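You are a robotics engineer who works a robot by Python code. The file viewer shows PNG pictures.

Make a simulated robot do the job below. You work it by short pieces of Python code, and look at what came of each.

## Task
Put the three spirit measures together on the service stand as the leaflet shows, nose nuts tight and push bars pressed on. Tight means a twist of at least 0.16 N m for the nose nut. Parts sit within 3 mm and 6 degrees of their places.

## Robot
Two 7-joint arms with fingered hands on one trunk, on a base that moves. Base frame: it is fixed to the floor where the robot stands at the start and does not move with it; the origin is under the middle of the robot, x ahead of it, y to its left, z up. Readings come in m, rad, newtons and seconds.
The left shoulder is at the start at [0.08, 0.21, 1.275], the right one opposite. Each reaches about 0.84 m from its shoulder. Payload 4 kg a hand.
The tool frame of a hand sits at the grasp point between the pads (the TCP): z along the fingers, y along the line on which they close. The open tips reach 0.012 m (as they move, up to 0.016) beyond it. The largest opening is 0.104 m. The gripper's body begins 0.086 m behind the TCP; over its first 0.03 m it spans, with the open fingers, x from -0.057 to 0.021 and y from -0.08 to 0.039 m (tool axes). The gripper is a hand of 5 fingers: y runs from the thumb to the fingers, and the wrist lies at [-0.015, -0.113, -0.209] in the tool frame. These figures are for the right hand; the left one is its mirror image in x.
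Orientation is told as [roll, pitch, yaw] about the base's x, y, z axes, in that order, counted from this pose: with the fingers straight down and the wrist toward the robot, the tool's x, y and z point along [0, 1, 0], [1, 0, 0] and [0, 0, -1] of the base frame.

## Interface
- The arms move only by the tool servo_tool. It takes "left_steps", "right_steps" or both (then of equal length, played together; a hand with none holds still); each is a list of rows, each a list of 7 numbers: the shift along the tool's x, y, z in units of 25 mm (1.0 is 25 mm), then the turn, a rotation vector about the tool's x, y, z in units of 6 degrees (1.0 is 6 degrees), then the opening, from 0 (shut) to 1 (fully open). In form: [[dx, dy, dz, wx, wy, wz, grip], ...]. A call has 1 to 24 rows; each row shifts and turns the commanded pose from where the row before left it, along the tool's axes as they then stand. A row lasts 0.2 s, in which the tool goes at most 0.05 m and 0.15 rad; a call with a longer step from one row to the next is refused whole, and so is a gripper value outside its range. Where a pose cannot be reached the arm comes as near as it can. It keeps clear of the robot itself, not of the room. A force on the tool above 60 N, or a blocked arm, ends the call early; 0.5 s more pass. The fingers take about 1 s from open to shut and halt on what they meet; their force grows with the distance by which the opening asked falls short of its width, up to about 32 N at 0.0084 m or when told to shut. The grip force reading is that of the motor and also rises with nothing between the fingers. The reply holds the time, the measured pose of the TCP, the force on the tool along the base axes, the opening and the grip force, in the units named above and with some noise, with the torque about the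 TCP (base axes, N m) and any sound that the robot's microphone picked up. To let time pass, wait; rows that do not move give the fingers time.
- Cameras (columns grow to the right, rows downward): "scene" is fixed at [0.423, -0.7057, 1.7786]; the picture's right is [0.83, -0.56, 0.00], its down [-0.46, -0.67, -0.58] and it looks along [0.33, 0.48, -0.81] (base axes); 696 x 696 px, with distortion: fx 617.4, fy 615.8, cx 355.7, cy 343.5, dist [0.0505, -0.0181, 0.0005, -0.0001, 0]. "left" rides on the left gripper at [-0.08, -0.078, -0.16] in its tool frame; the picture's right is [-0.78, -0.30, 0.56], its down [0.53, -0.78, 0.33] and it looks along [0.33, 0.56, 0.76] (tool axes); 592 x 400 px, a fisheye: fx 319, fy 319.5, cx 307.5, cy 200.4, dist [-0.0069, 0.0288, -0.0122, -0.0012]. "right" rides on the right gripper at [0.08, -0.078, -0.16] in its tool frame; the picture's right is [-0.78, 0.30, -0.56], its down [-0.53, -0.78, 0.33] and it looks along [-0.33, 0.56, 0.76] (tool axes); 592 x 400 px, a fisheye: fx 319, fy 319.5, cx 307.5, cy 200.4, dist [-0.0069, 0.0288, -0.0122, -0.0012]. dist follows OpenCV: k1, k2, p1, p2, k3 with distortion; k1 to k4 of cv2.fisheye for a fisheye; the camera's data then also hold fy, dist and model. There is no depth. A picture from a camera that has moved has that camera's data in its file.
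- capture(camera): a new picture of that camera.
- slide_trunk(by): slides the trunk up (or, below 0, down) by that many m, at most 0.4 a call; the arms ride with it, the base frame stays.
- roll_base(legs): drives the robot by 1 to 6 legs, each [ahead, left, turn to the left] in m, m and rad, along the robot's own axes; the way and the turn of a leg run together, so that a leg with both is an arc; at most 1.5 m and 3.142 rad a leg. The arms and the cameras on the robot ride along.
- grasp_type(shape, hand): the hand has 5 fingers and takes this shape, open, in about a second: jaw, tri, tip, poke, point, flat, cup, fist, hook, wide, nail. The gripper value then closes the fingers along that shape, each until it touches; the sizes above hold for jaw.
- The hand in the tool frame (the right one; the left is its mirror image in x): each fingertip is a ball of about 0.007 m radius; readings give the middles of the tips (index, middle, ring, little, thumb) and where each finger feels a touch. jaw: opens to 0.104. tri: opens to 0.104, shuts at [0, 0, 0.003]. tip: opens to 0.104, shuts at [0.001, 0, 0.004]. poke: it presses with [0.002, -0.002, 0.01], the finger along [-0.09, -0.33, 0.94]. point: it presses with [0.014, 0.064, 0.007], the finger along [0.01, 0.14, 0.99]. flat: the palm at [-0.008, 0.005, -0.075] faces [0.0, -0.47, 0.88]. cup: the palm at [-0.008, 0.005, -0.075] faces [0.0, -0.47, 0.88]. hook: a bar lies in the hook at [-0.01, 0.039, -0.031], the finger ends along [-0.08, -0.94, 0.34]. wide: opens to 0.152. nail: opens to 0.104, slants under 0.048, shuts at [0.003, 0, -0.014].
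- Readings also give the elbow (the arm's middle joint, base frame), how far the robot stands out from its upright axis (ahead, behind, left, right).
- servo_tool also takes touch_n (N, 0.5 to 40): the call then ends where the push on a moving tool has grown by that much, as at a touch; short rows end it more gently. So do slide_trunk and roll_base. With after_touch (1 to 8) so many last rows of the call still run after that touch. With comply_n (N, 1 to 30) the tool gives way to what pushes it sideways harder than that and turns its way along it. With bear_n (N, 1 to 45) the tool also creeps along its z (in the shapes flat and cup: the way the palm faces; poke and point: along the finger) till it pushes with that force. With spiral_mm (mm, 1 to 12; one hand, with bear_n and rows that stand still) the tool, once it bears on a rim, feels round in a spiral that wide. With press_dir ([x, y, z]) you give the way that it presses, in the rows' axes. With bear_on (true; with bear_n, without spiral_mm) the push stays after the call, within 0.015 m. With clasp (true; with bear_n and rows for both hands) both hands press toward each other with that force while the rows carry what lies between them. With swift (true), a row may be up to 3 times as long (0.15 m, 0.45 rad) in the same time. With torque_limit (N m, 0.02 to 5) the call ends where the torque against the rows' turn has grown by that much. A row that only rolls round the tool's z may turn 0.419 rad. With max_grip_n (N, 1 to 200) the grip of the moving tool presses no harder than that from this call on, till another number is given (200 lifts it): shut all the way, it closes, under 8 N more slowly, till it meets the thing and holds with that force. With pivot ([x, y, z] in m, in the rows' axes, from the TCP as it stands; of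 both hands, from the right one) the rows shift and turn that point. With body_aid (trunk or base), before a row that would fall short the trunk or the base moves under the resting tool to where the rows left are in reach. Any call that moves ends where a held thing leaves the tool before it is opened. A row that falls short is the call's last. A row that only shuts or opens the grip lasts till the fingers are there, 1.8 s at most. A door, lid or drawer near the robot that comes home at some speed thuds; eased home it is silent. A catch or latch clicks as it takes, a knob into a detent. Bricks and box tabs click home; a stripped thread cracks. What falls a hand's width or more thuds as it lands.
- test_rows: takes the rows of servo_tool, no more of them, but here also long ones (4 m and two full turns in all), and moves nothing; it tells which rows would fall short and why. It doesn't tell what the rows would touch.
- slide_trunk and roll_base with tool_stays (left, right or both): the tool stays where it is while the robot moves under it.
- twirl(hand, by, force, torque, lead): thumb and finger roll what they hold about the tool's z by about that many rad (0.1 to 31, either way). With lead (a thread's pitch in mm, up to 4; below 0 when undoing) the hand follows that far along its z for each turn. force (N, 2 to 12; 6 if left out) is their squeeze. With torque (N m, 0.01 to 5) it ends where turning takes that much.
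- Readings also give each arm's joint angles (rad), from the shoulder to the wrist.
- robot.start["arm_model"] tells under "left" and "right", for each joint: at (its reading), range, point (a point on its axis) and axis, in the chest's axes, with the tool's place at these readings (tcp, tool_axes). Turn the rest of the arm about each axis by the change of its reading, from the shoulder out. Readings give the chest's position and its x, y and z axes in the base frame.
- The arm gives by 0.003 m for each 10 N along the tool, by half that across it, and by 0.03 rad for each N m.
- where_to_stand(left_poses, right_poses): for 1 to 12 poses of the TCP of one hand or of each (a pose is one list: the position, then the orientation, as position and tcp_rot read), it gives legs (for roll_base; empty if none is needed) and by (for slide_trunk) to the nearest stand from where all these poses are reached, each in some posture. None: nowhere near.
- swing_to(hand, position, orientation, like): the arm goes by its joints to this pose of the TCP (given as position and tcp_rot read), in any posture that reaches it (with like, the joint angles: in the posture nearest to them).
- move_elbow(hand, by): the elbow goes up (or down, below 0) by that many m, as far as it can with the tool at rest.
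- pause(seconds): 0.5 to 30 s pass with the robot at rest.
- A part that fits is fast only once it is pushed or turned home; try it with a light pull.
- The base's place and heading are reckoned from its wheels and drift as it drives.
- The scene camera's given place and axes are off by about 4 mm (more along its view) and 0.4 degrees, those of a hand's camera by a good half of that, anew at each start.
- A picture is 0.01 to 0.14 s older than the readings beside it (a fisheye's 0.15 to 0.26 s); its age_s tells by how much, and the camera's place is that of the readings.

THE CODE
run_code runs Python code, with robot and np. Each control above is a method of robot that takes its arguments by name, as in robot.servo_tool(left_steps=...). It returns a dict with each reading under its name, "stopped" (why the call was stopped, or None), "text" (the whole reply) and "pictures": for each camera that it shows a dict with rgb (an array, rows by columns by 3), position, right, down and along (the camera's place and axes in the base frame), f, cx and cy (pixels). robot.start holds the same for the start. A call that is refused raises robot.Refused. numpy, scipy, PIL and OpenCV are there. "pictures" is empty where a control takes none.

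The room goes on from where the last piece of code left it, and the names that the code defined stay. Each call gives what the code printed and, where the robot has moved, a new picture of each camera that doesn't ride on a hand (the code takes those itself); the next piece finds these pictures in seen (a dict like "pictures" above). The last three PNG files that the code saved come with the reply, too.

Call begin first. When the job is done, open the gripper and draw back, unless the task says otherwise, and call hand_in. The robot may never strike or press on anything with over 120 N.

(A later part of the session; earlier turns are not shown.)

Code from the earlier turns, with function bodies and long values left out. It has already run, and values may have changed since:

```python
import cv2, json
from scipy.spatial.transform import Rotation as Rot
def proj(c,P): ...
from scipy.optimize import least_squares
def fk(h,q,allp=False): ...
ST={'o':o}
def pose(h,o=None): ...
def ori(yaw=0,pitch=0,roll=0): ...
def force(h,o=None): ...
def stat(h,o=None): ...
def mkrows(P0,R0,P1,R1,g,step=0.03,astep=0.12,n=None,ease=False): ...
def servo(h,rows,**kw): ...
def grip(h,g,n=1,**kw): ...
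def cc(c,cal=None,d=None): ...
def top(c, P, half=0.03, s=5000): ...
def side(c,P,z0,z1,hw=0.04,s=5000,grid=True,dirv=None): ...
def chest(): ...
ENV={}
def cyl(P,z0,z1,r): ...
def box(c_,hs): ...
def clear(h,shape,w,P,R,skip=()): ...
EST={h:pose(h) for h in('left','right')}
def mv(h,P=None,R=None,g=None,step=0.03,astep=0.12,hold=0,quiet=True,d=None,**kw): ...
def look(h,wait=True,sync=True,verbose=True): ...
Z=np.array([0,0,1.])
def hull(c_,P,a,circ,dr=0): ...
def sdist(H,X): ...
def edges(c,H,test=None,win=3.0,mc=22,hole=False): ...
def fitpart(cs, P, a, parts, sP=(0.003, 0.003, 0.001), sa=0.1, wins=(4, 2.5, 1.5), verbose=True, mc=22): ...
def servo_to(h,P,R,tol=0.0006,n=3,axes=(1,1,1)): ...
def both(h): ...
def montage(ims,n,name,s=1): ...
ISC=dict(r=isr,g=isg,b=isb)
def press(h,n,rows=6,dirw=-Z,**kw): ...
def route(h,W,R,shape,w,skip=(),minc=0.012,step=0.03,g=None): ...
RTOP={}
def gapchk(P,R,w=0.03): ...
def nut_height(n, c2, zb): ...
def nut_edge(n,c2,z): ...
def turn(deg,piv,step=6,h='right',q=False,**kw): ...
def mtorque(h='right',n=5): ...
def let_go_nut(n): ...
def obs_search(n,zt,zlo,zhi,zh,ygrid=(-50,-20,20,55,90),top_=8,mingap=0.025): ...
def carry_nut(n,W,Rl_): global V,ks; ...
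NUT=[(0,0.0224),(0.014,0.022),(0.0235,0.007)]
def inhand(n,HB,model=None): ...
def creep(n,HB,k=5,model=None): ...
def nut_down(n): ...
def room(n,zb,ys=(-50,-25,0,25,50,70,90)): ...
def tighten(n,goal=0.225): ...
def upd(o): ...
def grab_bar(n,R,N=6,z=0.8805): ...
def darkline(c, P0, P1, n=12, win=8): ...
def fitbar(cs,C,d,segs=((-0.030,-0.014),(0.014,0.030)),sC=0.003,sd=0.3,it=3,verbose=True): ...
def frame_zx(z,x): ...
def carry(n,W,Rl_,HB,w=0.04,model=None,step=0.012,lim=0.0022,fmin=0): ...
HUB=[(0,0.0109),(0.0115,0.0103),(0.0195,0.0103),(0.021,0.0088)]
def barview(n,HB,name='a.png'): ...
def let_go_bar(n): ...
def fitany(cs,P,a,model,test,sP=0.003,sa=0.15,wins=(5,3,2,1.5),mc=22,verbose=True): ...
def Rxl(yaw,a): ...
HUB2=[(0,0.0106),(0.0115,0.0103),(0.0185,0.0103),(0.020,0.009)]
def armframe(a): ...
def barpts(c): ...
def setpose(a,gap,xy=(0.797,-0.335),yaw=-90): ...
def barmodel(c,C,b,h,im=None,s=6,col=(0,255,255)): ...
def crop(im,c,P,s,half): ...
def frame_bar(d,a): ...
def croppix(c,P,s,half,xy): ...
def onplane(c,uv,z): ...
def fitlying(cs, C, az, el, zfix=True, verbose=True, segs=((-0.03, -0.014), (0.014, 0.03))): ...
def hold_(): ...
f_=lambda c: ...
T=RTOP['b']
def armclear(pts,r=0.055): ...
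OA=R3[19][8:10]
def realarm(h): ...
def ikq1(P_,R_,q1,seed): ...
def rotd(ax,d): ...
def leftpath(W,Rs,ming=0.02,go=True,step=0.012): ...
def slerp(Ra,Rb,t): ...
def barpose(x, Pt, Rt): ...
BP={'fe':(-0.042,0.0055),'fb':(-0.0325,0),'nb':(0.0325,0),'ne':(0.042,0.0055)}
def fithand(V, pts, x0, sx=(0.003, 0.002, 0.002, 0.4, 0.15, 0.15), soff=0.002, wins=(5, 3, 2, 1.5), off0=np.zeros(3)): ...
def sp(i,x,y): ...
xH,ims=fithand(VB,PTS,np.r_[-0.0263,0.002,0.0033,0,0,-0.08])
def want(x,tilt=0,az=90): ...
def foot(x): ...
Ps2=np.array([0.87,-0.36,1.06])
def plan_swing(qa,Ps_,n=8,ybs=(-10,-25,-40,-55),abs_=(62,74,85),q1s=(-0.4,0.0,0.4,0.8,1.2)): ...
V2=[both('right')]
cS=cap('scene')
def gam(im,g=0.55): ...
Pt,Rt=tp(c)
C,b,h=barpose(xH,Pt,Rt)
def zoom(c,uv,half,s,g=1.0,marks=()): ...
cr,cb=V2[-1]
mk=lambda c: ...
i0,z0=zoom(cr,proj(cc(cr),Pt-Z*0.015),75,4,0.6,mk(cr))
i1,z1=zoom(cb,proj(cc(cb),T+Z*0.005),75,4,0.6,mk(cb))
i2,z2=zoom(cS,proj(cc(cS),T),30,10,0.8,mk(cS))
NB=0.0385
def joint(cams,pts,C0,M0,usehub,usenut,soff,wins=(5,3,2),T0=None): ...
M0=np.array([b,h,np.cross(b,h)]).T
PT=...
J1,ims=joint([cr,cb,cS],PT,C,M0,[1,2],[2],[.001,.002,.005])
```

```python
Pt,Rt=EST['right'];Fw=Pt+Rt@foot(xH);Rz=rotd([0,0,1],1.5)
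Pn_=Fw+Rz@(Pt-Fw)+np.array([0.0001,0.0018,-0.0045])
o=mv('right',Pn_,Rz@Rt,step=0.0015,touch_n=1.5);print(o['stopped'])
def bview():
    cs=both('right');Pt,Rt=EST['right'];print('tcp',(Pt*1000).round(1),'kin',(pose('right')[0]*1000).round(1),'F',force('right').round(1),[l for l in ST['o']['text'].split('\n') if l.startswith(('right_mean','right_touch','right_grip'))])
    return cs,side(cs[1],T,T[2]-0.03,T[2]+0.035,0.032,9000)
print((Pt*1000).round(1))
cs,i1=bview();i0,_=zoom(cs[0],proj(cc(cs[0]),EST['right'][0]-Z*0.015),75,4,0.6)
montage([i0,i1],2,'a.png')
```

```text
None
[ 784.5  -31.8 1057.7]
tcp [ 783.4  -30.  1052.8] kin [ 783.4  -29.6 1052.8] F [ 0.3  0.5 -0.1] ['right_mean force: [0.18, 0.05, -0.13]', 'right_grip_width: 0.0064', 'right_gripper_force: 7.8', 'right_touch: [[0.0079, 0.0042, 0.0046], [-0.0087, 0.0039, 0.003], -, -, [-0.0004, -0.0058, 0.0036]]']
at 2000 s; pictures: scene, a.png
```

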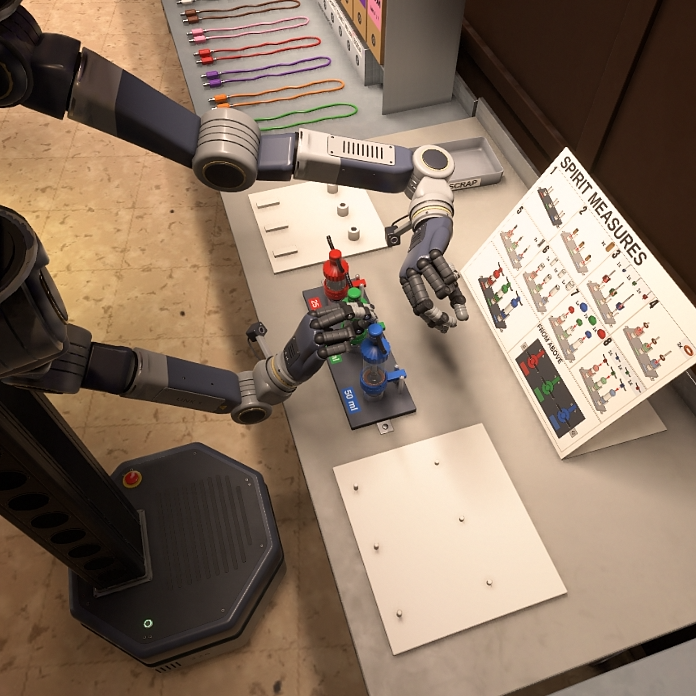

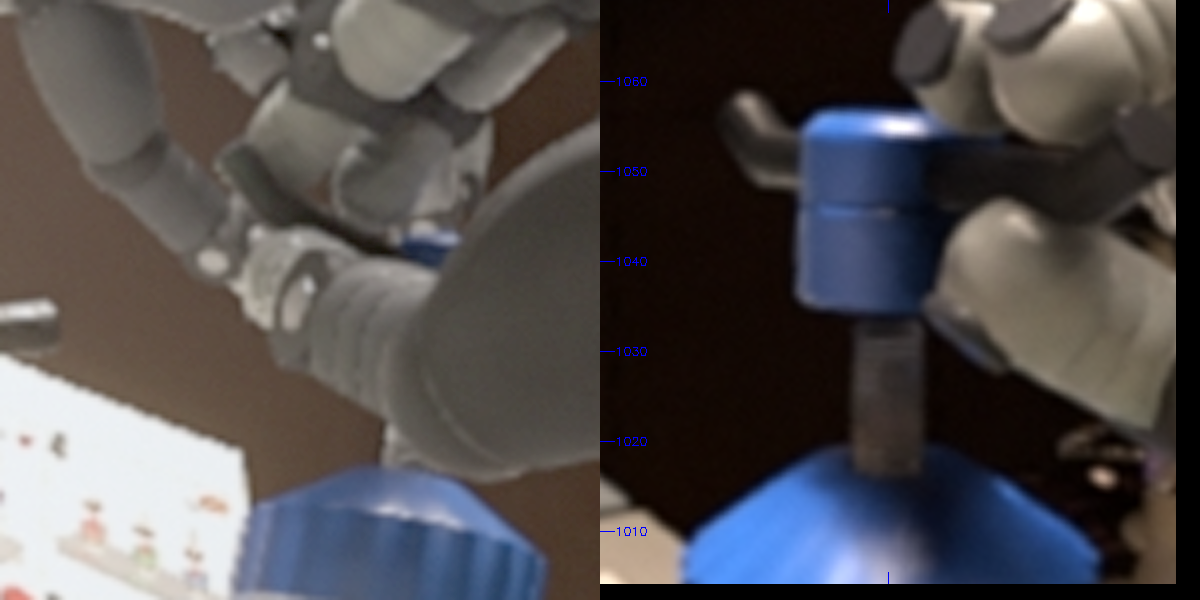

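```python
mv('right',d=[0.0005,-0.0002,0],step=0.002)
o=mv('right',d=-Z*0.006,step=0.0006,touch_n=1.3,quiet=False)
cs,i2=bview();montage([i1,i2],2,'a.png')
```

```text
right t 2003.4 P [ 0.7845 -0.0306  1.047 ] rpy [ 139.1  -83.5 -140.7] F [ 0.2  0.7 -0.1] T [-0.01  0.04 -0.03] w 0.0064 gf 7.6 stopped: None
    right_touch: [[0.0086, 0.0027, 0.0042], [-0.0086, 0.0048, 0.0034], -, -, [0.0, -0.0058, 0.0029]] | right joints allow a turn about the tool's z of: [2.094, -1.745]
    meas-cmd [ 0.6 -0.3  0.2] 0.06
tcp [ 784.4  -29.9 1046.8] kin [ 784.5  -30.6 1047.2] F [-0.4  0.3  0.2] ['right_mean force: [-0.31, 0.14, 0.19]', 'right_grip_width: 0.0064', 'right_gripper_force: 7.8', 'right_touch: [[0.0077, 0.0039, 0.0044], [-0.0089, 0.0051, 0.0025], -, -, [-0.0001, -0.0061, 0.0032]]']
at 2004 s; pictures: scene, a.png
```

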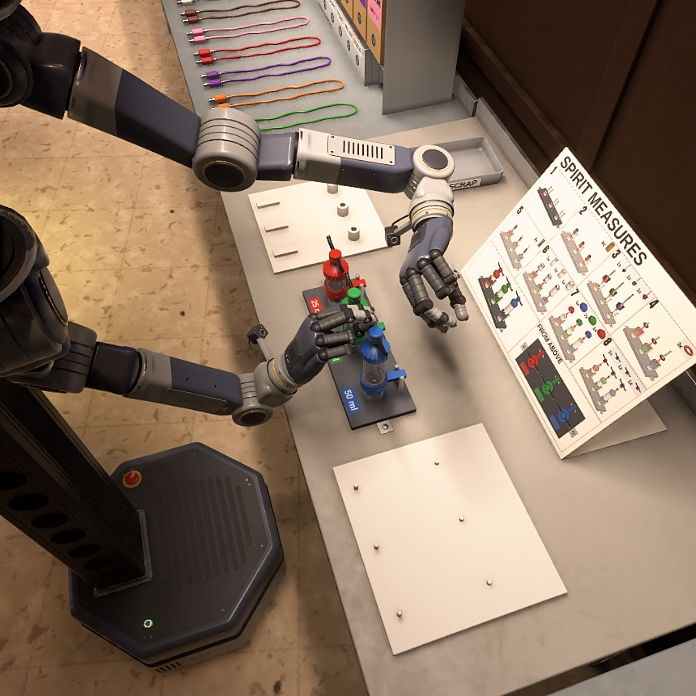

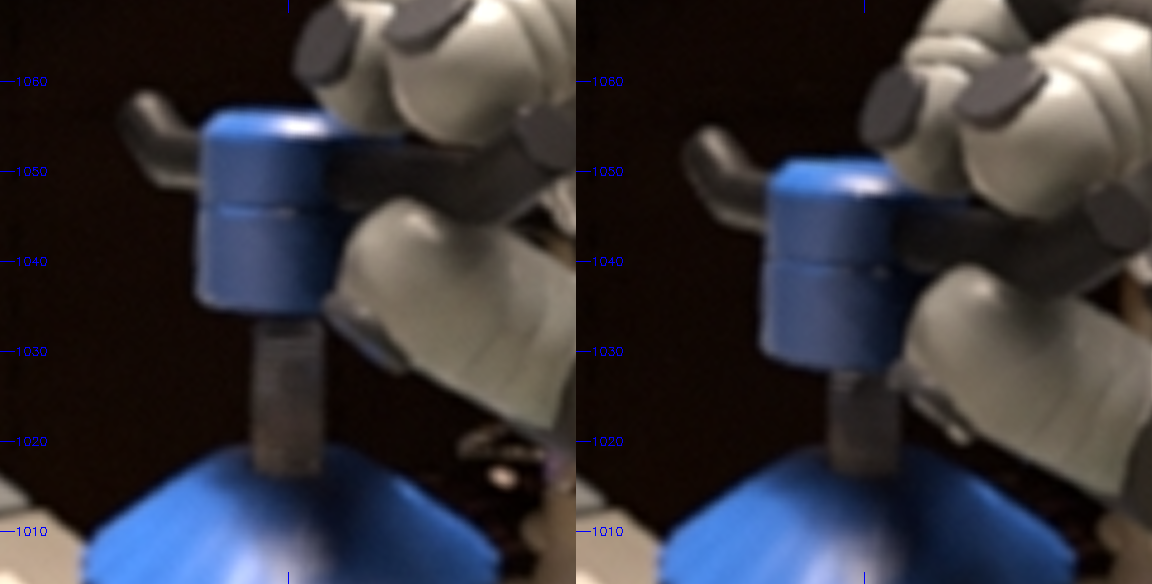

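```python
o=mv('right',d=-Z*0.004,step=0.0006,touch_n=1.6,quiet=False)
cs,i3=bview();realarm('right');montage([i2,i3],2,'a.png')
```

```text
right t 2005.5 P [ 0.7838 -0.0304  1.0434] rpy [ 138.8  -83.5 -140.6] F [-0.2 -0.6 -0.6] T [-0.01 -0.01 -0.02] w 0.0065 gf 7.3 stopped: None
    right_touch: [[0.008, 0.004, 0.004], [-0.0084, 0.0038, 0.0035], -, -, [0.0002, -0.0065, 0.003]] | right joints allow a turn about the tool's z of: [2.269, -1.745]
    meas-cmd [-0.5 -0.5  0.6] 0.14
tcp [ 784.4  -29.2 1043.8] kin [ 783.7  -30.5 1043.5] F [ 0.2  0.3 -0.4] ['right_mean force: [0.35, -0.12, 0.04]', 'right_grip_width: 0.0065', 'right_gripper_force: 7.4', 'right_touch: [[0.008, 0.0038, 0.0051], [-0.0081, 0.0044, 0.0031], -, -, [0.0008, -0.006, 0.0031]]']
right armclear 0.018 [ 0.36 -0.01  1.11] [ 0.58 -0.03  0.91] [ 1.44 -0.5  -1.01  0.99 -0.56  1.5   0.07]
at 2006 s; pictures: scene, a.png
```

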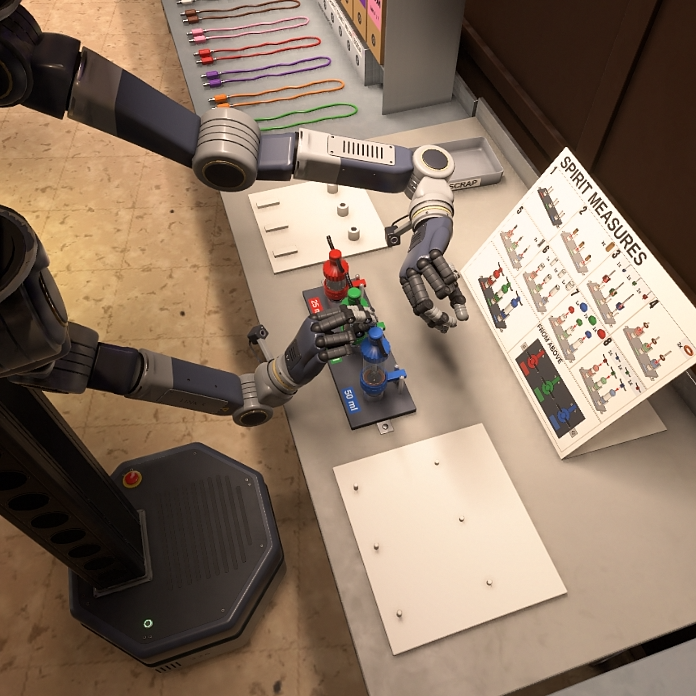

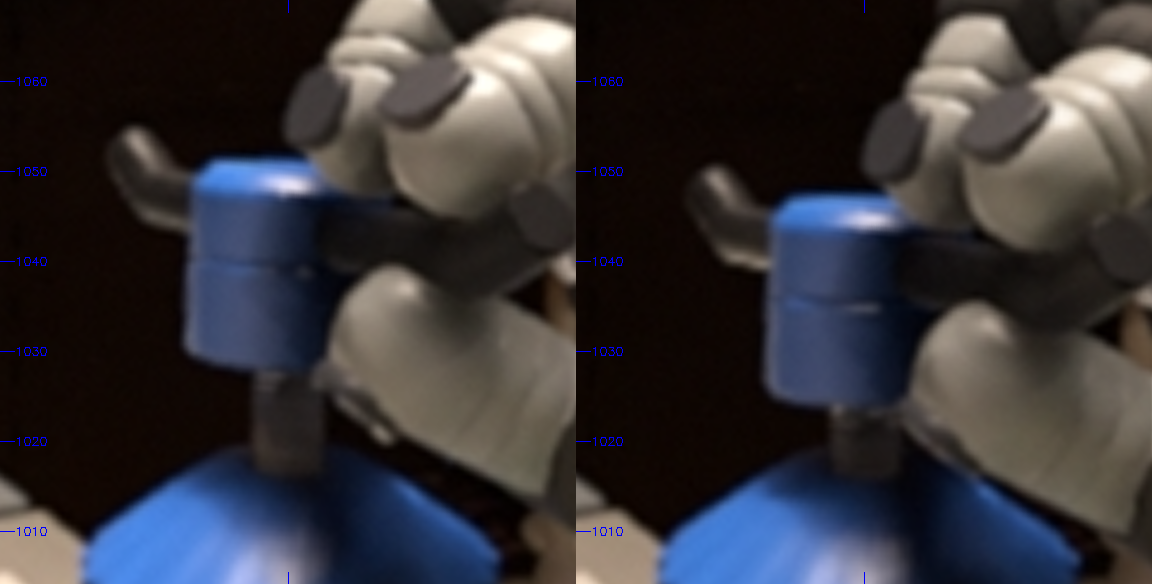

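```python
o=mv('right',d=-Z*0.0055,step=0.0006,touch_n=2.5,quiet=False)
cs,i4=bview();realarm('right');montage([i3,i4],2,'a.png')
```

```text
!! 2008.8 heard: snap
right t 2008.8 P [ 0.7846 -0.0308  1.0386] rpy [ 139.2  -83.5 -140.7] F [-0.2 -0.2  0.6] T [0.05 0.01 0.02] w 0.0064 gf 7.2 stopped: stopped in row 10 (right hand): the force on the tool changed by as much as was asked; the commanded pose now lies on the row's line, as far along as the tool got
    right_touch: [[0.0085, 0.0037, 0.0037], [-0.0091, 0.0066, 0.0027], -, -, [-0.0004, -0.0051, 0.0037]] | right joints allow a turn about the tool's z of: [2.269, -1.745] | heard: snap | stopped in row 10 (right hand): the force on the tool changed by as much as was asked; the commanded pose now lies on the row's line, as far along as the tool got
    meas-cmd [ 0.2 -1.7  0.3] 0.14
tcp [ 784.9  -28.9 1039.2] kin [ 784.6  -30.8 1038.6] F [-0.1  0.2  1.1] ['right_mean force: [0.1, -0.02, 0.38]', 'right_grip_width: 0.0064', 'right_gripper_force: 6.9', 'right_touch: [[0.0081, 0.0043, 0.0051], [-0.0086, 0.0059, 0.0029], -, -, [0.0003, -0.0054, 0.0033]]']
right armclear 0.015 [ 0.36 -0.01  1.11] [ 0.58 -0.03  0.91] [ 1.46 -0.49 -1.03  0.96 -0.56  1.52  0.06]
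at 2009 s; pictures: scene, a.png
```

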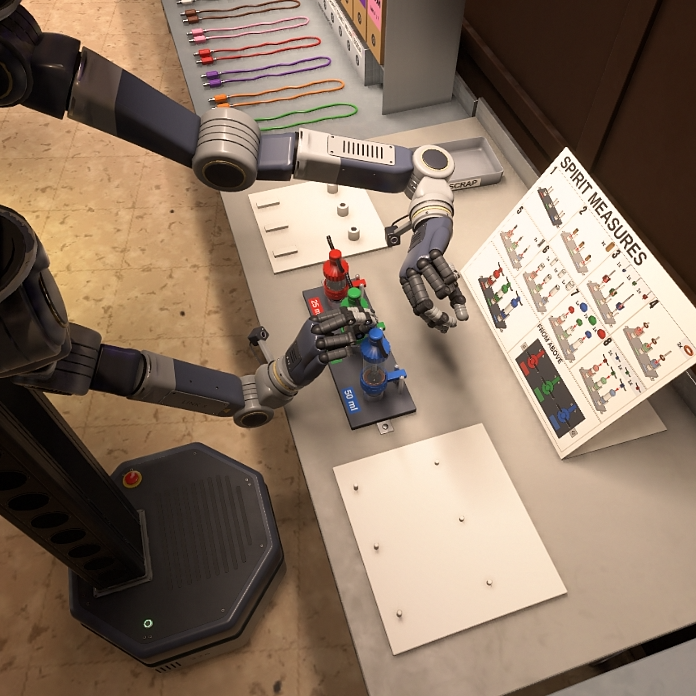

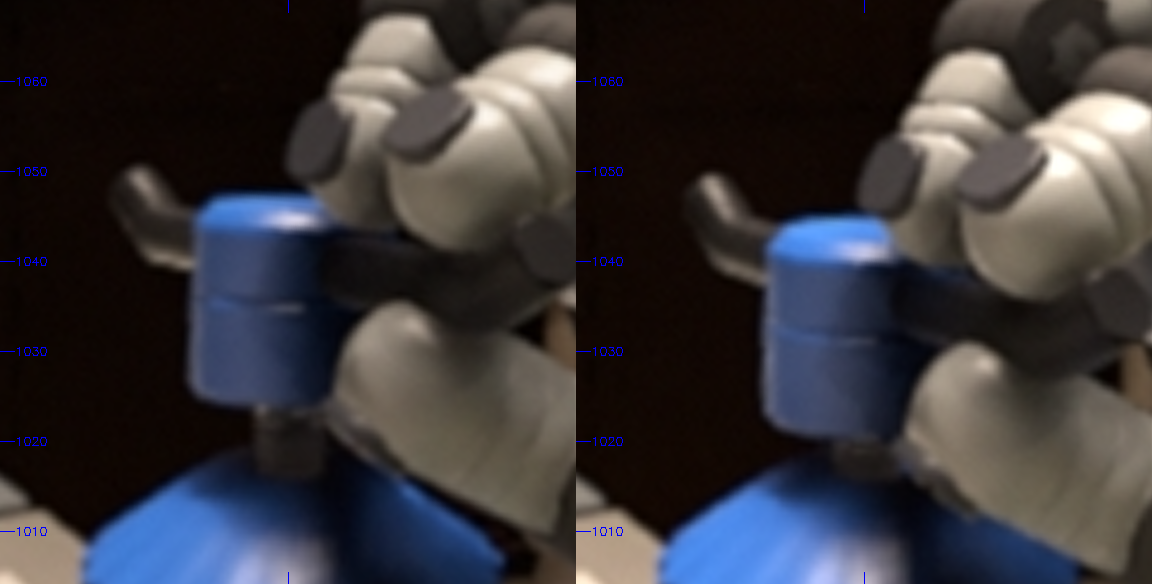

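```python
o=mv('right',d=Z*0.0016,step=0.0008,quiet=False)
cs,i5=bview()
grip('right',0.14,3);EST['right']=pose('right')
cs,i6=bview();montage([i5,i6],2,'a.png')
```

```text
right t 2010.0 P [ 0.785  -0.0304  1.0387] rpy [ 138.9  -83.6 -140.7] F [-0.2  0.5 -0.6] T [ 0.   -0.01  0.01] w 0.0064 gf 7.5 stopped: None
    right_touch: [[0.0084, 0.0039, 0.0042], [-0.0085, 0.0046, 0.0027], -, -, [-0.0004, -0.0056, 0.0031]] | right joints allow a turn about the tool's z of: [2.269, -1.745]
    meas-cmd [ 0.1 -1.5 -2.1] 0.19
tcp [ 785.4  -28.8 1039.4] kin [ 784.9  -30.4 1038.8] F [-1.3 -0.9 -1. ] ['right_mean force: [-0.37, -0.21, -0.17]', 'right_grip_width: 0.0064', 'right_gripper_force: 7.3', 'right_touch: [[0.0084, 0.0044, 0.0035], [-0.0089, 0.0052, 0.0034], -, -, [-0.0006, -0.0051, 0.0029]]']
tcp [ 785.1  -29.  1039.5] kin [ 784.8  -30.3 1038.9] F [ 0.6  0.6 -0.2] ['right_mean force: [-0.41, -0.28, -0.06]', 'right_grip_width: 0.014', 'right_gripper_force: 0.1']
at 2013 s; pictures: scene, a.png
```

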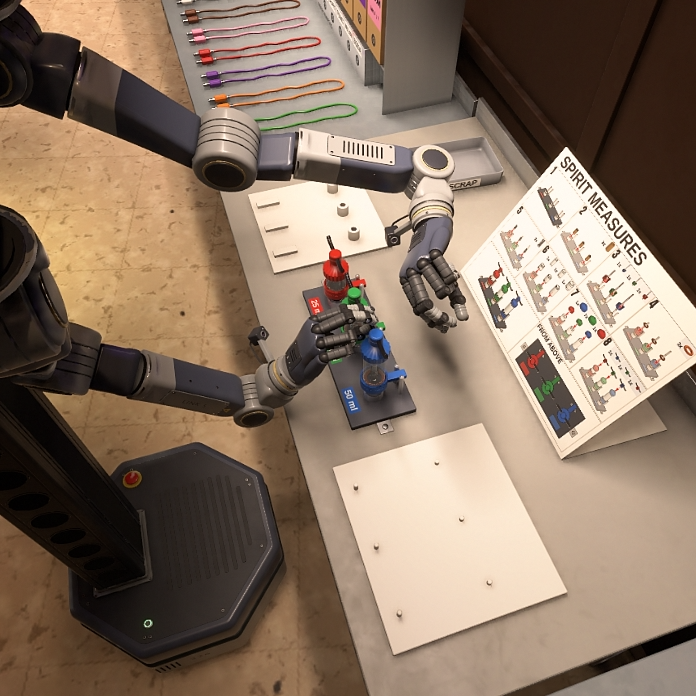

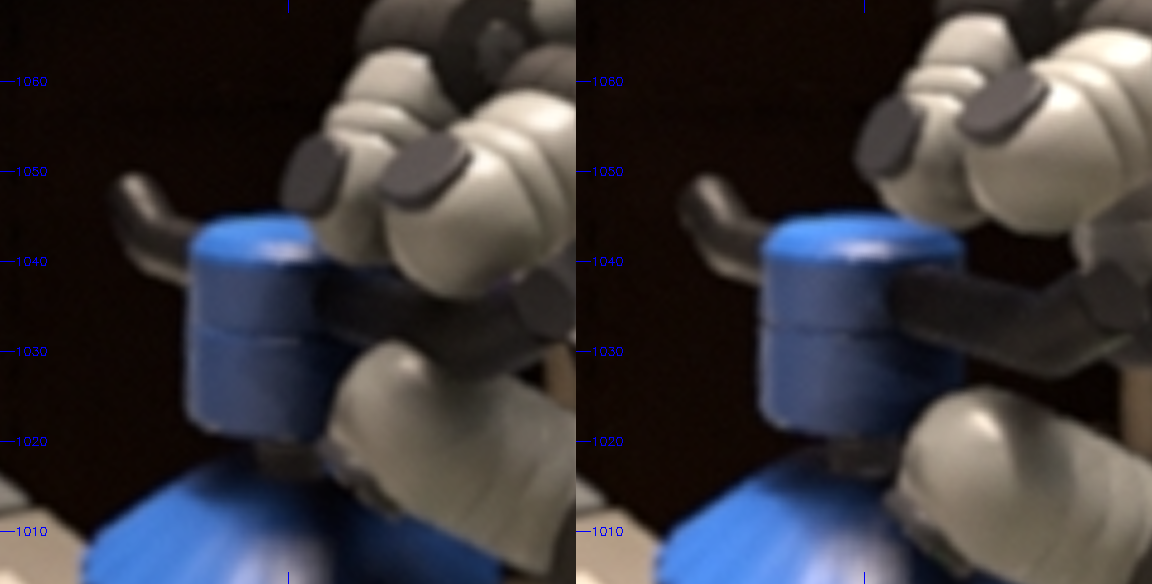

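```python
o=mv('right',d=[-0.012,0,0.0005],step=0.003,touch_n=2,quiet=False)
o=mv('right',d=[-0.03,0,0.0],step=0.006,touch_n=2.5)
print(o['stopped']);realarm('right')
ENV['barOnb']=[cyl(T,T[2]-0.011,T[2]+0.011,0.011),box(T+Z*0.006,[0.004,0.044,0.007])]
P0,R0=EST['right']
route('right',[P0+np.array([-0.005,-0.02,0.045])],R0,'tri',0.014,minc=0.01,step=0.01)
cs=both('right')
montage([cs[0]['rgb'],side(cs[1],T,T[2]-0.05,T[2]+0.03,0.05,7000)],2,'a.png')
```

```text
right t 2014.2 P [ 0.7728 -0.0295  1.041 ] rpy [ 138.8  -83.7 -140.5] F [ 0.7  0.1 -0.3] T [ 0.04  0.01 -0.02] w 0.014 gf 0.0 stopped: None
    right joints allow a turn about the tool's z of: [1.92, -1.396]
    meas-cmd [-0.3 -0.5  1. ] 0.21
None
right armclear 0.053 [ 0.32 -0.    1.12] [ 0.54 -0.03  0.91] [ 1.23 -0.54 -0.8   1.06 -0.56  1.55  0.08]
route [(0.0247, 'nutOnb')]
at 2018 s; pictures: scene, a.png
```

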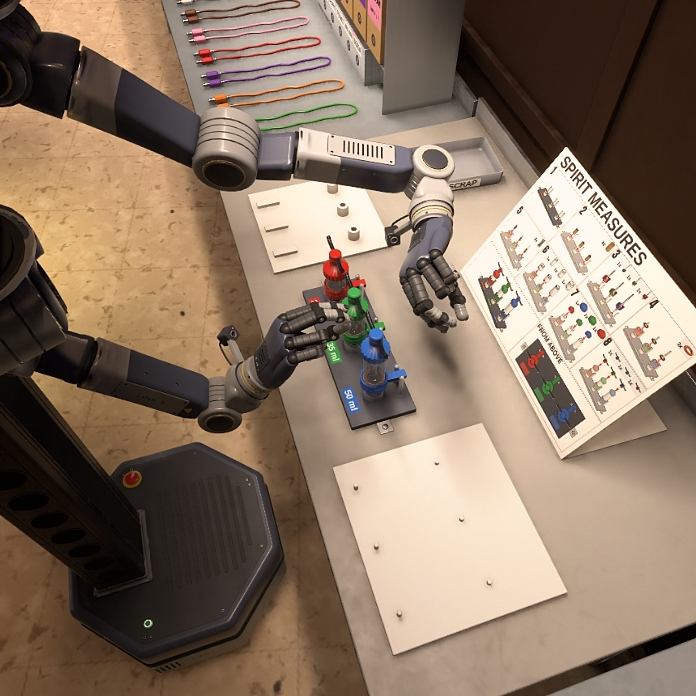

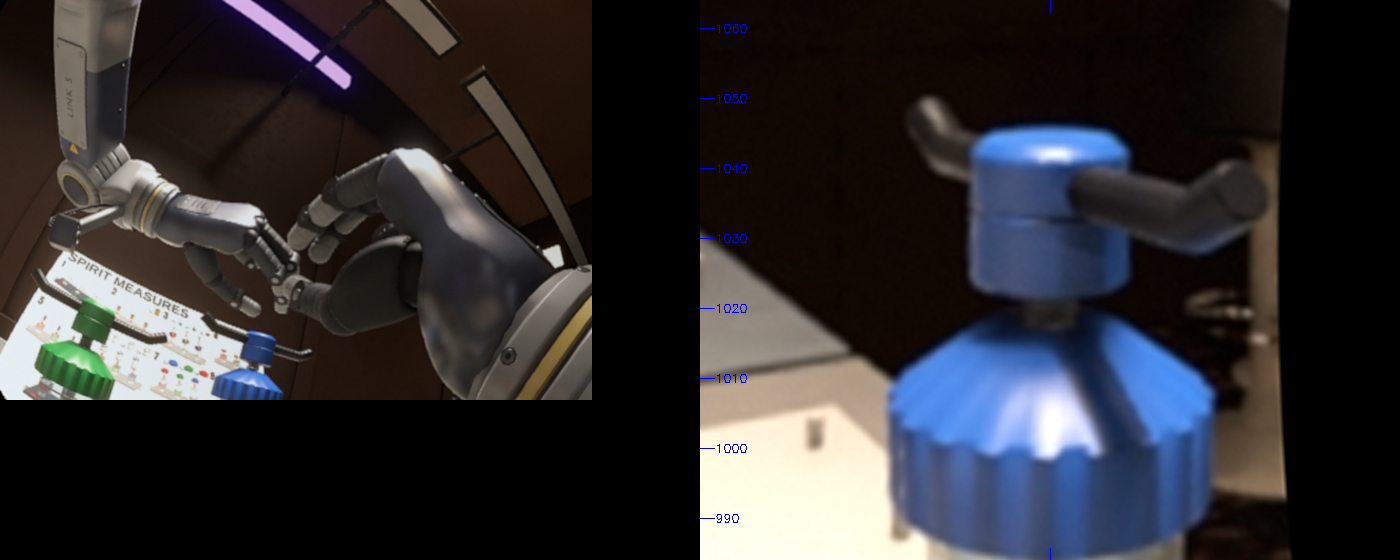

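```python
P0,R0=EST['right']
for p_,r_ in [(np.array([0.735,-0.14,1.10]),Rxl(-5,90)),(np.array([0.79,-0.28,1.09]),Rxl(-15,85)),(Ps2,Rxl(-24,76))]:
    route('right',[p_],[r_],'tri',0.014,step=0.018,minc=0.02);EST['right']=pose('right')
realarm('right')
qa=np.array(ST['o']['right_joint angles']);cp,cR=chest();best=None
for yb in np.arange(-45,0,1.0):
    qb,e=ikq1(Ps2,Rxl(yb,30),qa[0],np.array([qa[0],0.23,-1.02,1.71,0.13,-0.68,0.08]))
    if e<1e-4 and (best is None or abs(qb[4]-qa[4])<best[0]):best=(abs(qb[4]-qa[4]),yb,qb)
print(best);qb=best[2]
Pp,Rp=EST['right'];p0,r0=fk('right',qa);dP=Pp-(cp+cR@p0);rows=[]
for t in np.linspace(0,1,11)[1:]:
    p_,r_=fk('right',qa+(qb-qa)*t);P_=cp+cR@p_+dP;R_=cR@r_;rows+=mkrows(Pp,Rp,P_,R_,0.14,n=1);Pp,Rp=P_,R_;assert clear('right','tri',0.014,P_,R_)[0]>0.04
tx=robot.test_rows(right_steps=rows)['text'];assert tx.startswith('every')
o=servo('right',rows);EST['right']=pose('right');realarm('right')
EST['left']=pose('left')
res=obs_search('b',T[2],T[2]-0.04,T[2]+0.02,T[2]+0.003,ygrid=(-5,5),top_=5)
```

```text
route [(0.0362, 'barOnb')]
route [(0.0652, 'barOnb')]
route [(0.0877, 'table')]
right armclear 0.08 [ 0.38 -0.18  1.07] [ 0.65 -0.28  1.  ] [ 1.47  0.09 -1.13  1.25  0.16  0.69 -0.08]
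(np.float64(0.011521642683921446), np.float64(-18.0), array([ 1.47  ,  0.4519, -1.2608,  1.6959,  0.1685, -0.6738,  0.2902]))
right armclear 0.217 [ 0.39 -0.25  1.08] [ 0.67 -0.31  1.18] [ 1.37  0.33 -1.08  1.7   0.19 -0.67  0.12]
0 (120, 0.22, 1.02, 70, (510, 200), 0.0443, 0.027, 0.42, array([0.8139, 0.0383, 1.1215]))
1 (135, 0.22, 1.02, 45, (510, 200), 0.0231, 0.057, 0.52, array([0.8126, 0.063 , 1.0828]))
2 (135, 0.22, 1.02, 70, (510, 200), 0.0645, 0.027, 0.25, array([0.7882, 0.042 , 1.1215]))
3 (150, 0.22, 1.02, 45, (510, 200), 0.0298, 0.058, 0.27, array([0.7806, 0.0656, 1.0828]))
4 (120, 0.22, 1.05, 45, (510, 200), 0.034, 0.041, 0.87, array([0.8464, 0.0461, 1.0915]))
at 2027 s; pictures: scene
```

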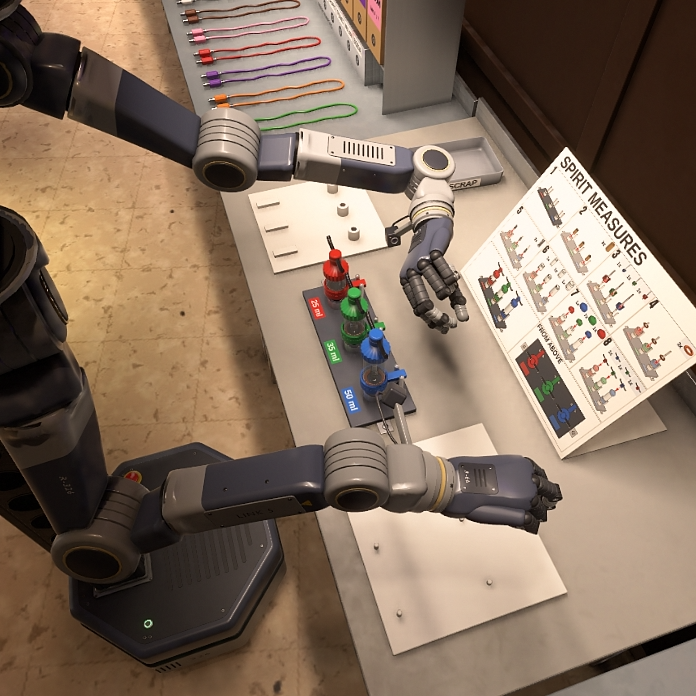

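```python
Po,Ro=res[1][9:11];Po=Po+np.array([-0.003,0.008,0.012])
P0,R0=EST['left']
leftpath([np.array([0.91,-0.05,1.15]),np.array([0.90,0.03,1.16]),np.r_[Po[:2],1.16],Po],[slerp(R0,OA[1],0.5),OA[1],Ro,Ro],step=0.015)
cl=look('left')
Ph=T+Z*0.06
print(gapchk(Ph,ori(0),0.036),gapchk(T+Z*0.003,ori(0),0.036))
route('right',[np.array([0.82,-0.22,1.10]),Ph],[ori(-5),ori(0)],'tri',0.036,g=0.33,minc=0.02,step=0.02)
cs=both('right')
Pc,ac=fitpart(cs,T-Z*0.0105,Z,[(HUB,ISC['b'])],sP=(.003,.003,.002),sa=0.02)
Cb,db=fitbar(cs,Pc+Z*0.0143,[0.0,1,0],segs=((-0.030,-0.014),(0.014,0.030)))
im=top(cs[0],Pc+Z*0.0143,0.055,6000).copy();cv2.line(im,(0,330),(660,330),(0,255,255),1)
montage([im,side(cs[1],T,T[2]-0.05,T[2]+0.025,0.045,8500)],2,'a.png')
```

```text
[ 0.91 -0.05  1.15] gap 0.138 ik 0.0 0.74 0.093
[0.9  0.03 1.16] gap 0.179 ik 0.0 0.98 0.118
[0.81  0.071 1.16 ] gap 0.24 ik 0.0 0.74 0.114
[0.81  0.071 1.095] gap 0.263 ik 0.0 0.56 0.095
route [(0.0487, 'barOng'), (0.0583, 'barOng'), (0.1003, 'barOng'), (0.0352, 'barOng')]
left armclear 0.098 [0.34 0.27 1.07] [0.63 0.22 1.02] [-0.07 -0.12 -0.09  1.46  2.51 -0.85 -2.67]
lm 6 [] d [ 0.2  0.1  0.2 -0.2  0.   0.1] res 0.16
seen pose [0.8076 0.0723 1.0943] [ 47.92 -75.02 -80.07] seen-cmd [-2.   1.3 -0.6]
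0.093 0.075
route [(0.1198, 'barOnb'), (0.0402, 'barOnb')]
fit [ 0.7874 -0.0562  1.0237] tilt deg [ 1.  -0.9] dr -0.23 n [[29], [66]] med 0.36
bar [ 0.7871 -0.0562  1.0389] [ 0.012   0.9969 -0.0779] az 89.3 el -4.5 n 26 med mm 0.35
at 2040 s; pictures: scene, a.png
```

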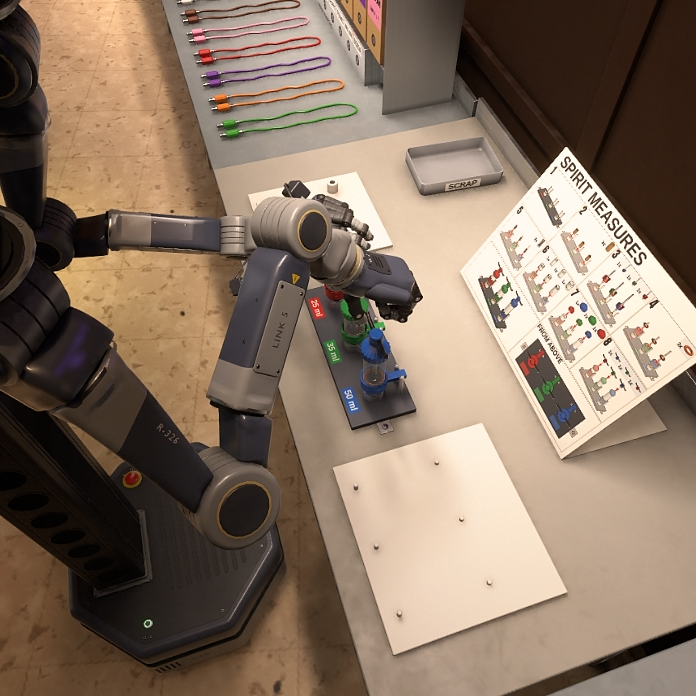

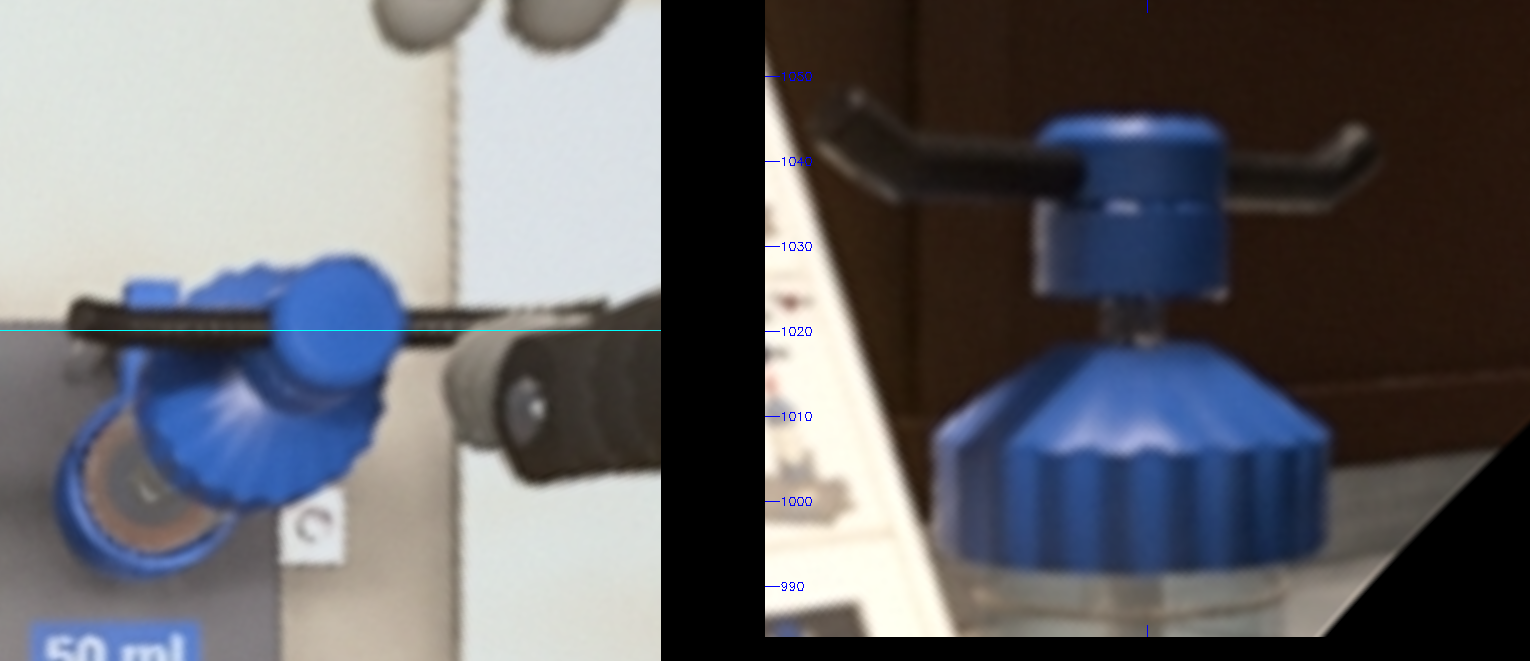

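```python
R=ori(0);Pg=Pc+Z*0.0137-R[:,0]*0.0003-R[:,1]*0.0013
servo_to('right',Pg+Z*0.025,R,0.0008,2)
o=mv('right',Pg+Z*0.004,R,step=0.005,touch_n=2.5);assert not o['stopped']
servo_to('right',Pg,R,0.0006,3)
o=grip('right',0.0,1,max_grip_n=14);upd(robot.pause(seconds=1));stat('right')
def sv():
    cs=both('right');print('z',EST['right'][0],[l for l in ST['o']['text'].split('\n') if l.startswith('right_mean')]);return side(cs[1],T,T[2]-0.05,T[2]+0.02,0.035,8000)
j0=sv()
press('right',8,8);j1=sv()
o=mv('right',d=Z*0.004,step=0.001);sv()
o=mv('right',d=Z*0.0035,step=0.001);j2=sv()
montage([j0,j1,j2],3,'a.png')
```

```text
servo err mm [1.5 0.5 0.1] tries 1
servo err mm [-0.5 -0.2 -0.5] tries 2
right t 2050.2 P [ 0.787  -0.0578  1.0375] rpy [-0.   0.1 -0.2] F [0.5 0.5 0.6] T [ 0.03 -0.03  0.03] w 0.0117 gf 12.4 stopped: None
    left_mean force: [-0.09, -0.05, 0.27] | right_mean force: [0.15, -0.05, -0.14] | right_touch: [[0.0069, 0.0089, 0.004], [-0.0072, 0.0084, 0.0028], -, -, [-0.0002, -0.0106, 0.003]]
z [ 0.7866 -0.0563  1.0377] ['right_mean force: [0.03, -0.15, -0.39]']
right t 2052.5 P [ 0.7858 -0.0559  1.0356] rpy [ 0.2 -0.3 -0.3] F [-0.3  0.1  8.2] T [ 0.04 -0.01  0.04] w 0.0117 gf 13.3 stopped: None
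    left_mean force: [-0.07, -0.07, -0.07] | right_mean force: [0.31, 0.12, 6.81] | right_touch: [[0.0078, 0.0086, 0.0038], [-0.0065, 0.007, 0.0037], -, -, [0.0014, -0.011, 0.0034]] | right joints allow a turn about the tool's z of: [0.873, -3.84]
z [ 0.7863 -0.0564  1.0358] ['right_mean force: [0.49, -0.02, 7.3]']
z [ 0.7856 -0.0566  1.0366] ['right_mean force: [0.66, 0.06, 2.01]']
z [ 0.7859 -0.0564  1.0389] ['right_mean force: [0.2, 0.38, -1.54]']
at 2056 s; pictures: scene, a.png
```

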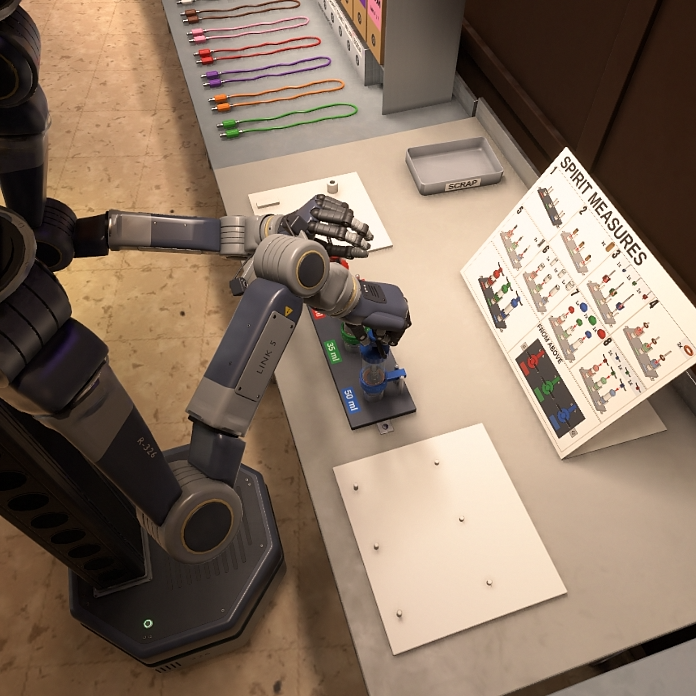

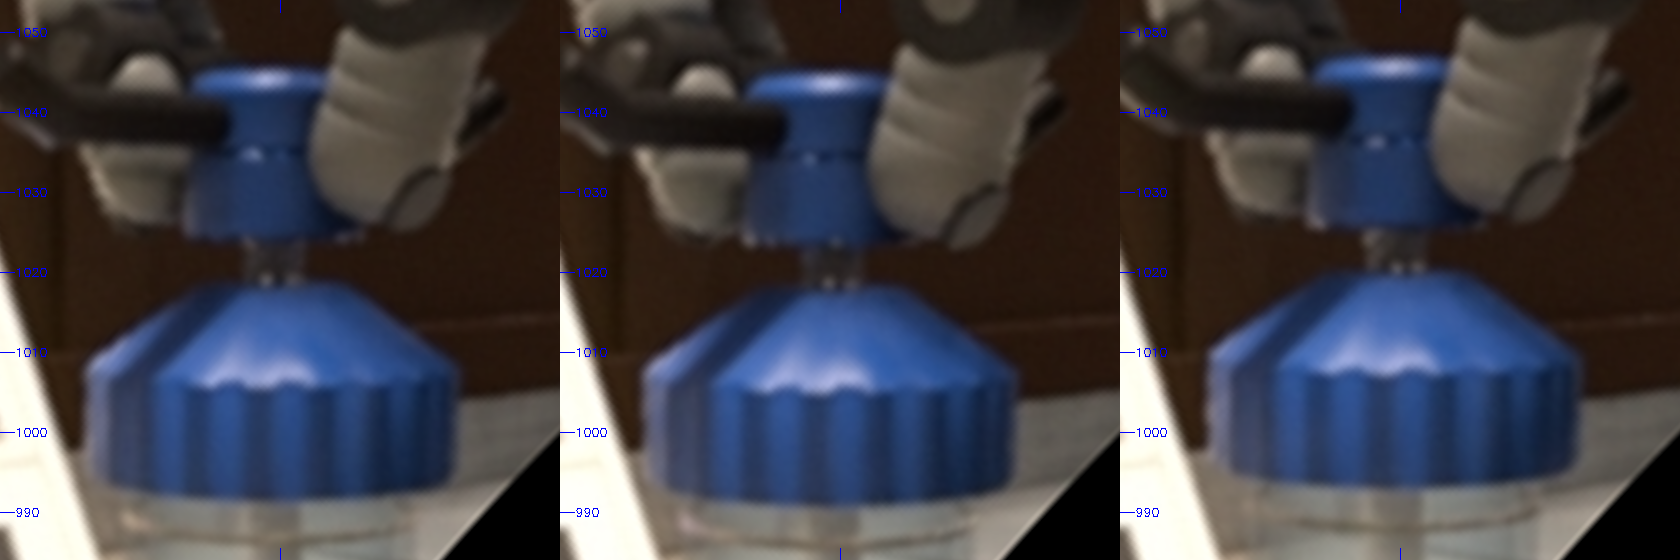

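```python
press('right',3,8)
cs=let_go_bar('b')
```

```text
right t 2058.0 P [ 0.7862 -0.0568  1.0369] rpy [ 0.1 -0.2 -0.1] F [0.1 0.9 3.3] T [0.01 0.   0.03] w 0.0107 gf 14.3 stopped: None
    left_mean force: [-0.01, 0.11, 0.13] | right_mean force: [0.18, 0.32, 1.96] | right_touch: [[0.0064, 0.0086, 0.0041], [-0.0071, 0.008, 0.0036], -, -, [0.0016, -0.0111, 0.003]] | right joints allow a turn about the tool's z of: [0.873, -3.84]
at 2063 s; pictures: scene, a.png
```

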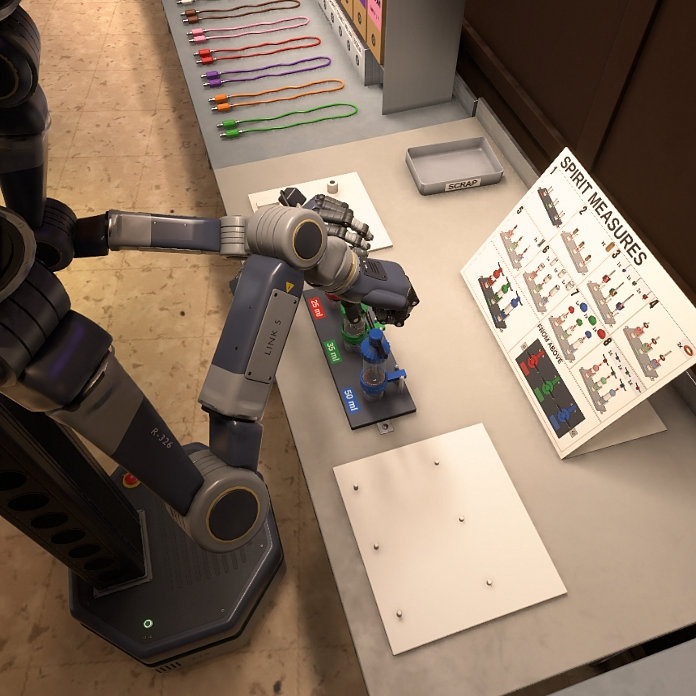

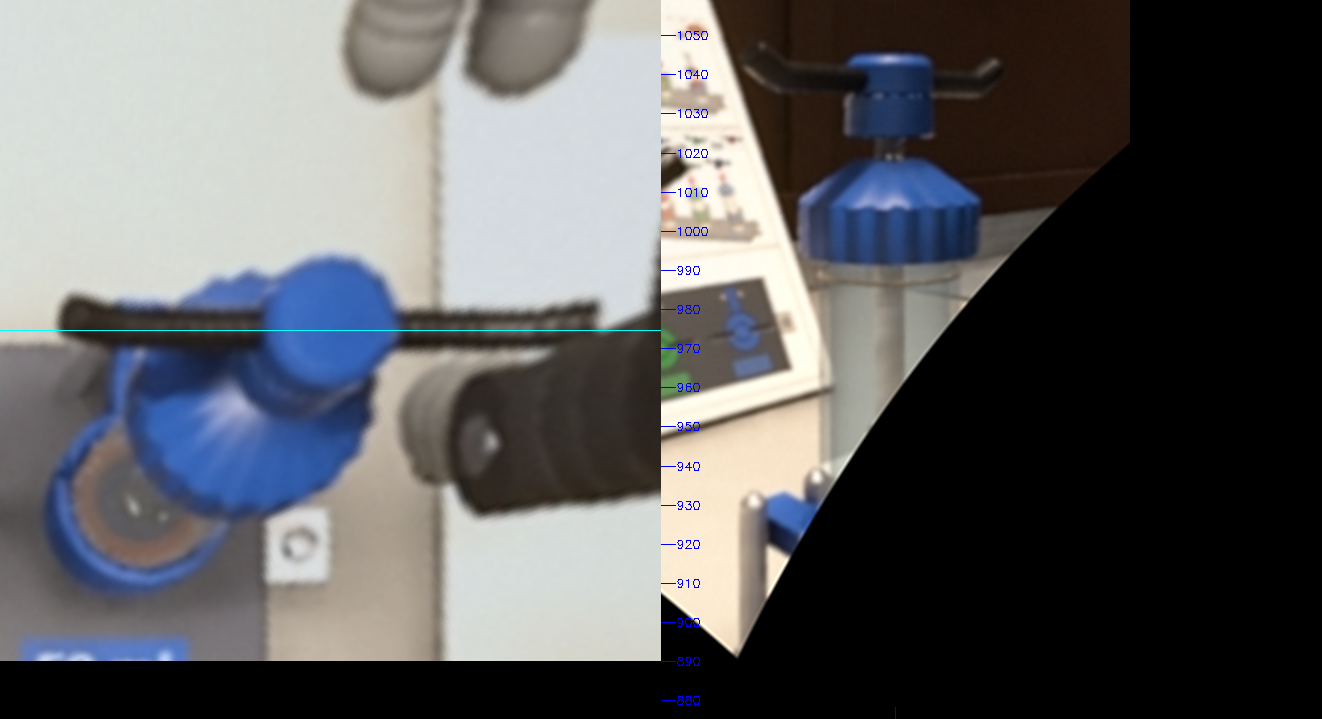

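```python
P0,R0=EST['left']
leftpath([np.r_[P0[:2],1.14]+np.array([0,0.02,0]),np.array([0.80,0.33,1.14])],[R0,R0],step=0.02)
ims=[];TOPS={}
for n in 'bgr':
    Tn=RTOP[n]
    route('right',[np.r_[Tn[0]+0.055,Tn[1]-0.055,1.10]],ori(0),'tri',0.036,minc=0.02,step=0.02)
    c=look('right',verbose=False);TOPS[n]=c
    Cb,db=fitbar([c],Tn+Z*0.0045,[0.0,1,0],segs=((-0.030,-0.016),(0.016,0.030)),sC=0.002,sd=0.05)
    im=top(c,Tn+Z*0.0045,0.055,5000).copy();cv2.line(im,(0,275),(550,275),(0,255,255),1);ims.append(im)
montage(ims[::-1],3,'a.png')
```

```text
[0.808 0.092 1.14 ] gap 0.089 ik 0.0 0.72 0.111
[0.8  0.33 1.14] gap 0.089 ik 0.0 0.53 0.148
route [(0.0347, 'barOng'), (0.0821, 'barOng')]
left armclear 0.147 [0.41 0.26 1.07] [0.62 0.48 1.07] [ 0.32  0.12  0.49  1.4   1.98 -1.51 -1.88]
route [(0.0305, 'barOnb')]
bar [ 0.7869 -0.0574  1.0385] [ 0.0045  1.     -0.0001] az 89.7 el -0.0 n 24 med mm 0.05
route [(0.0484, 'barOnb')]
bar [0.7872 0.048  1.0152] [-0.0177  0.9998 -0.001 ] az 91.0 el -0.1 n 13 med mm 0.04
route [(0.0518, 'barOnb')]
bar [0.7863 0.154  1.0004] [ 0.0048  1.     -0.0002] az 89.7 el -0.0 n 24 med mm 0.11
at 2074 s; pictures: scene, a.png
```

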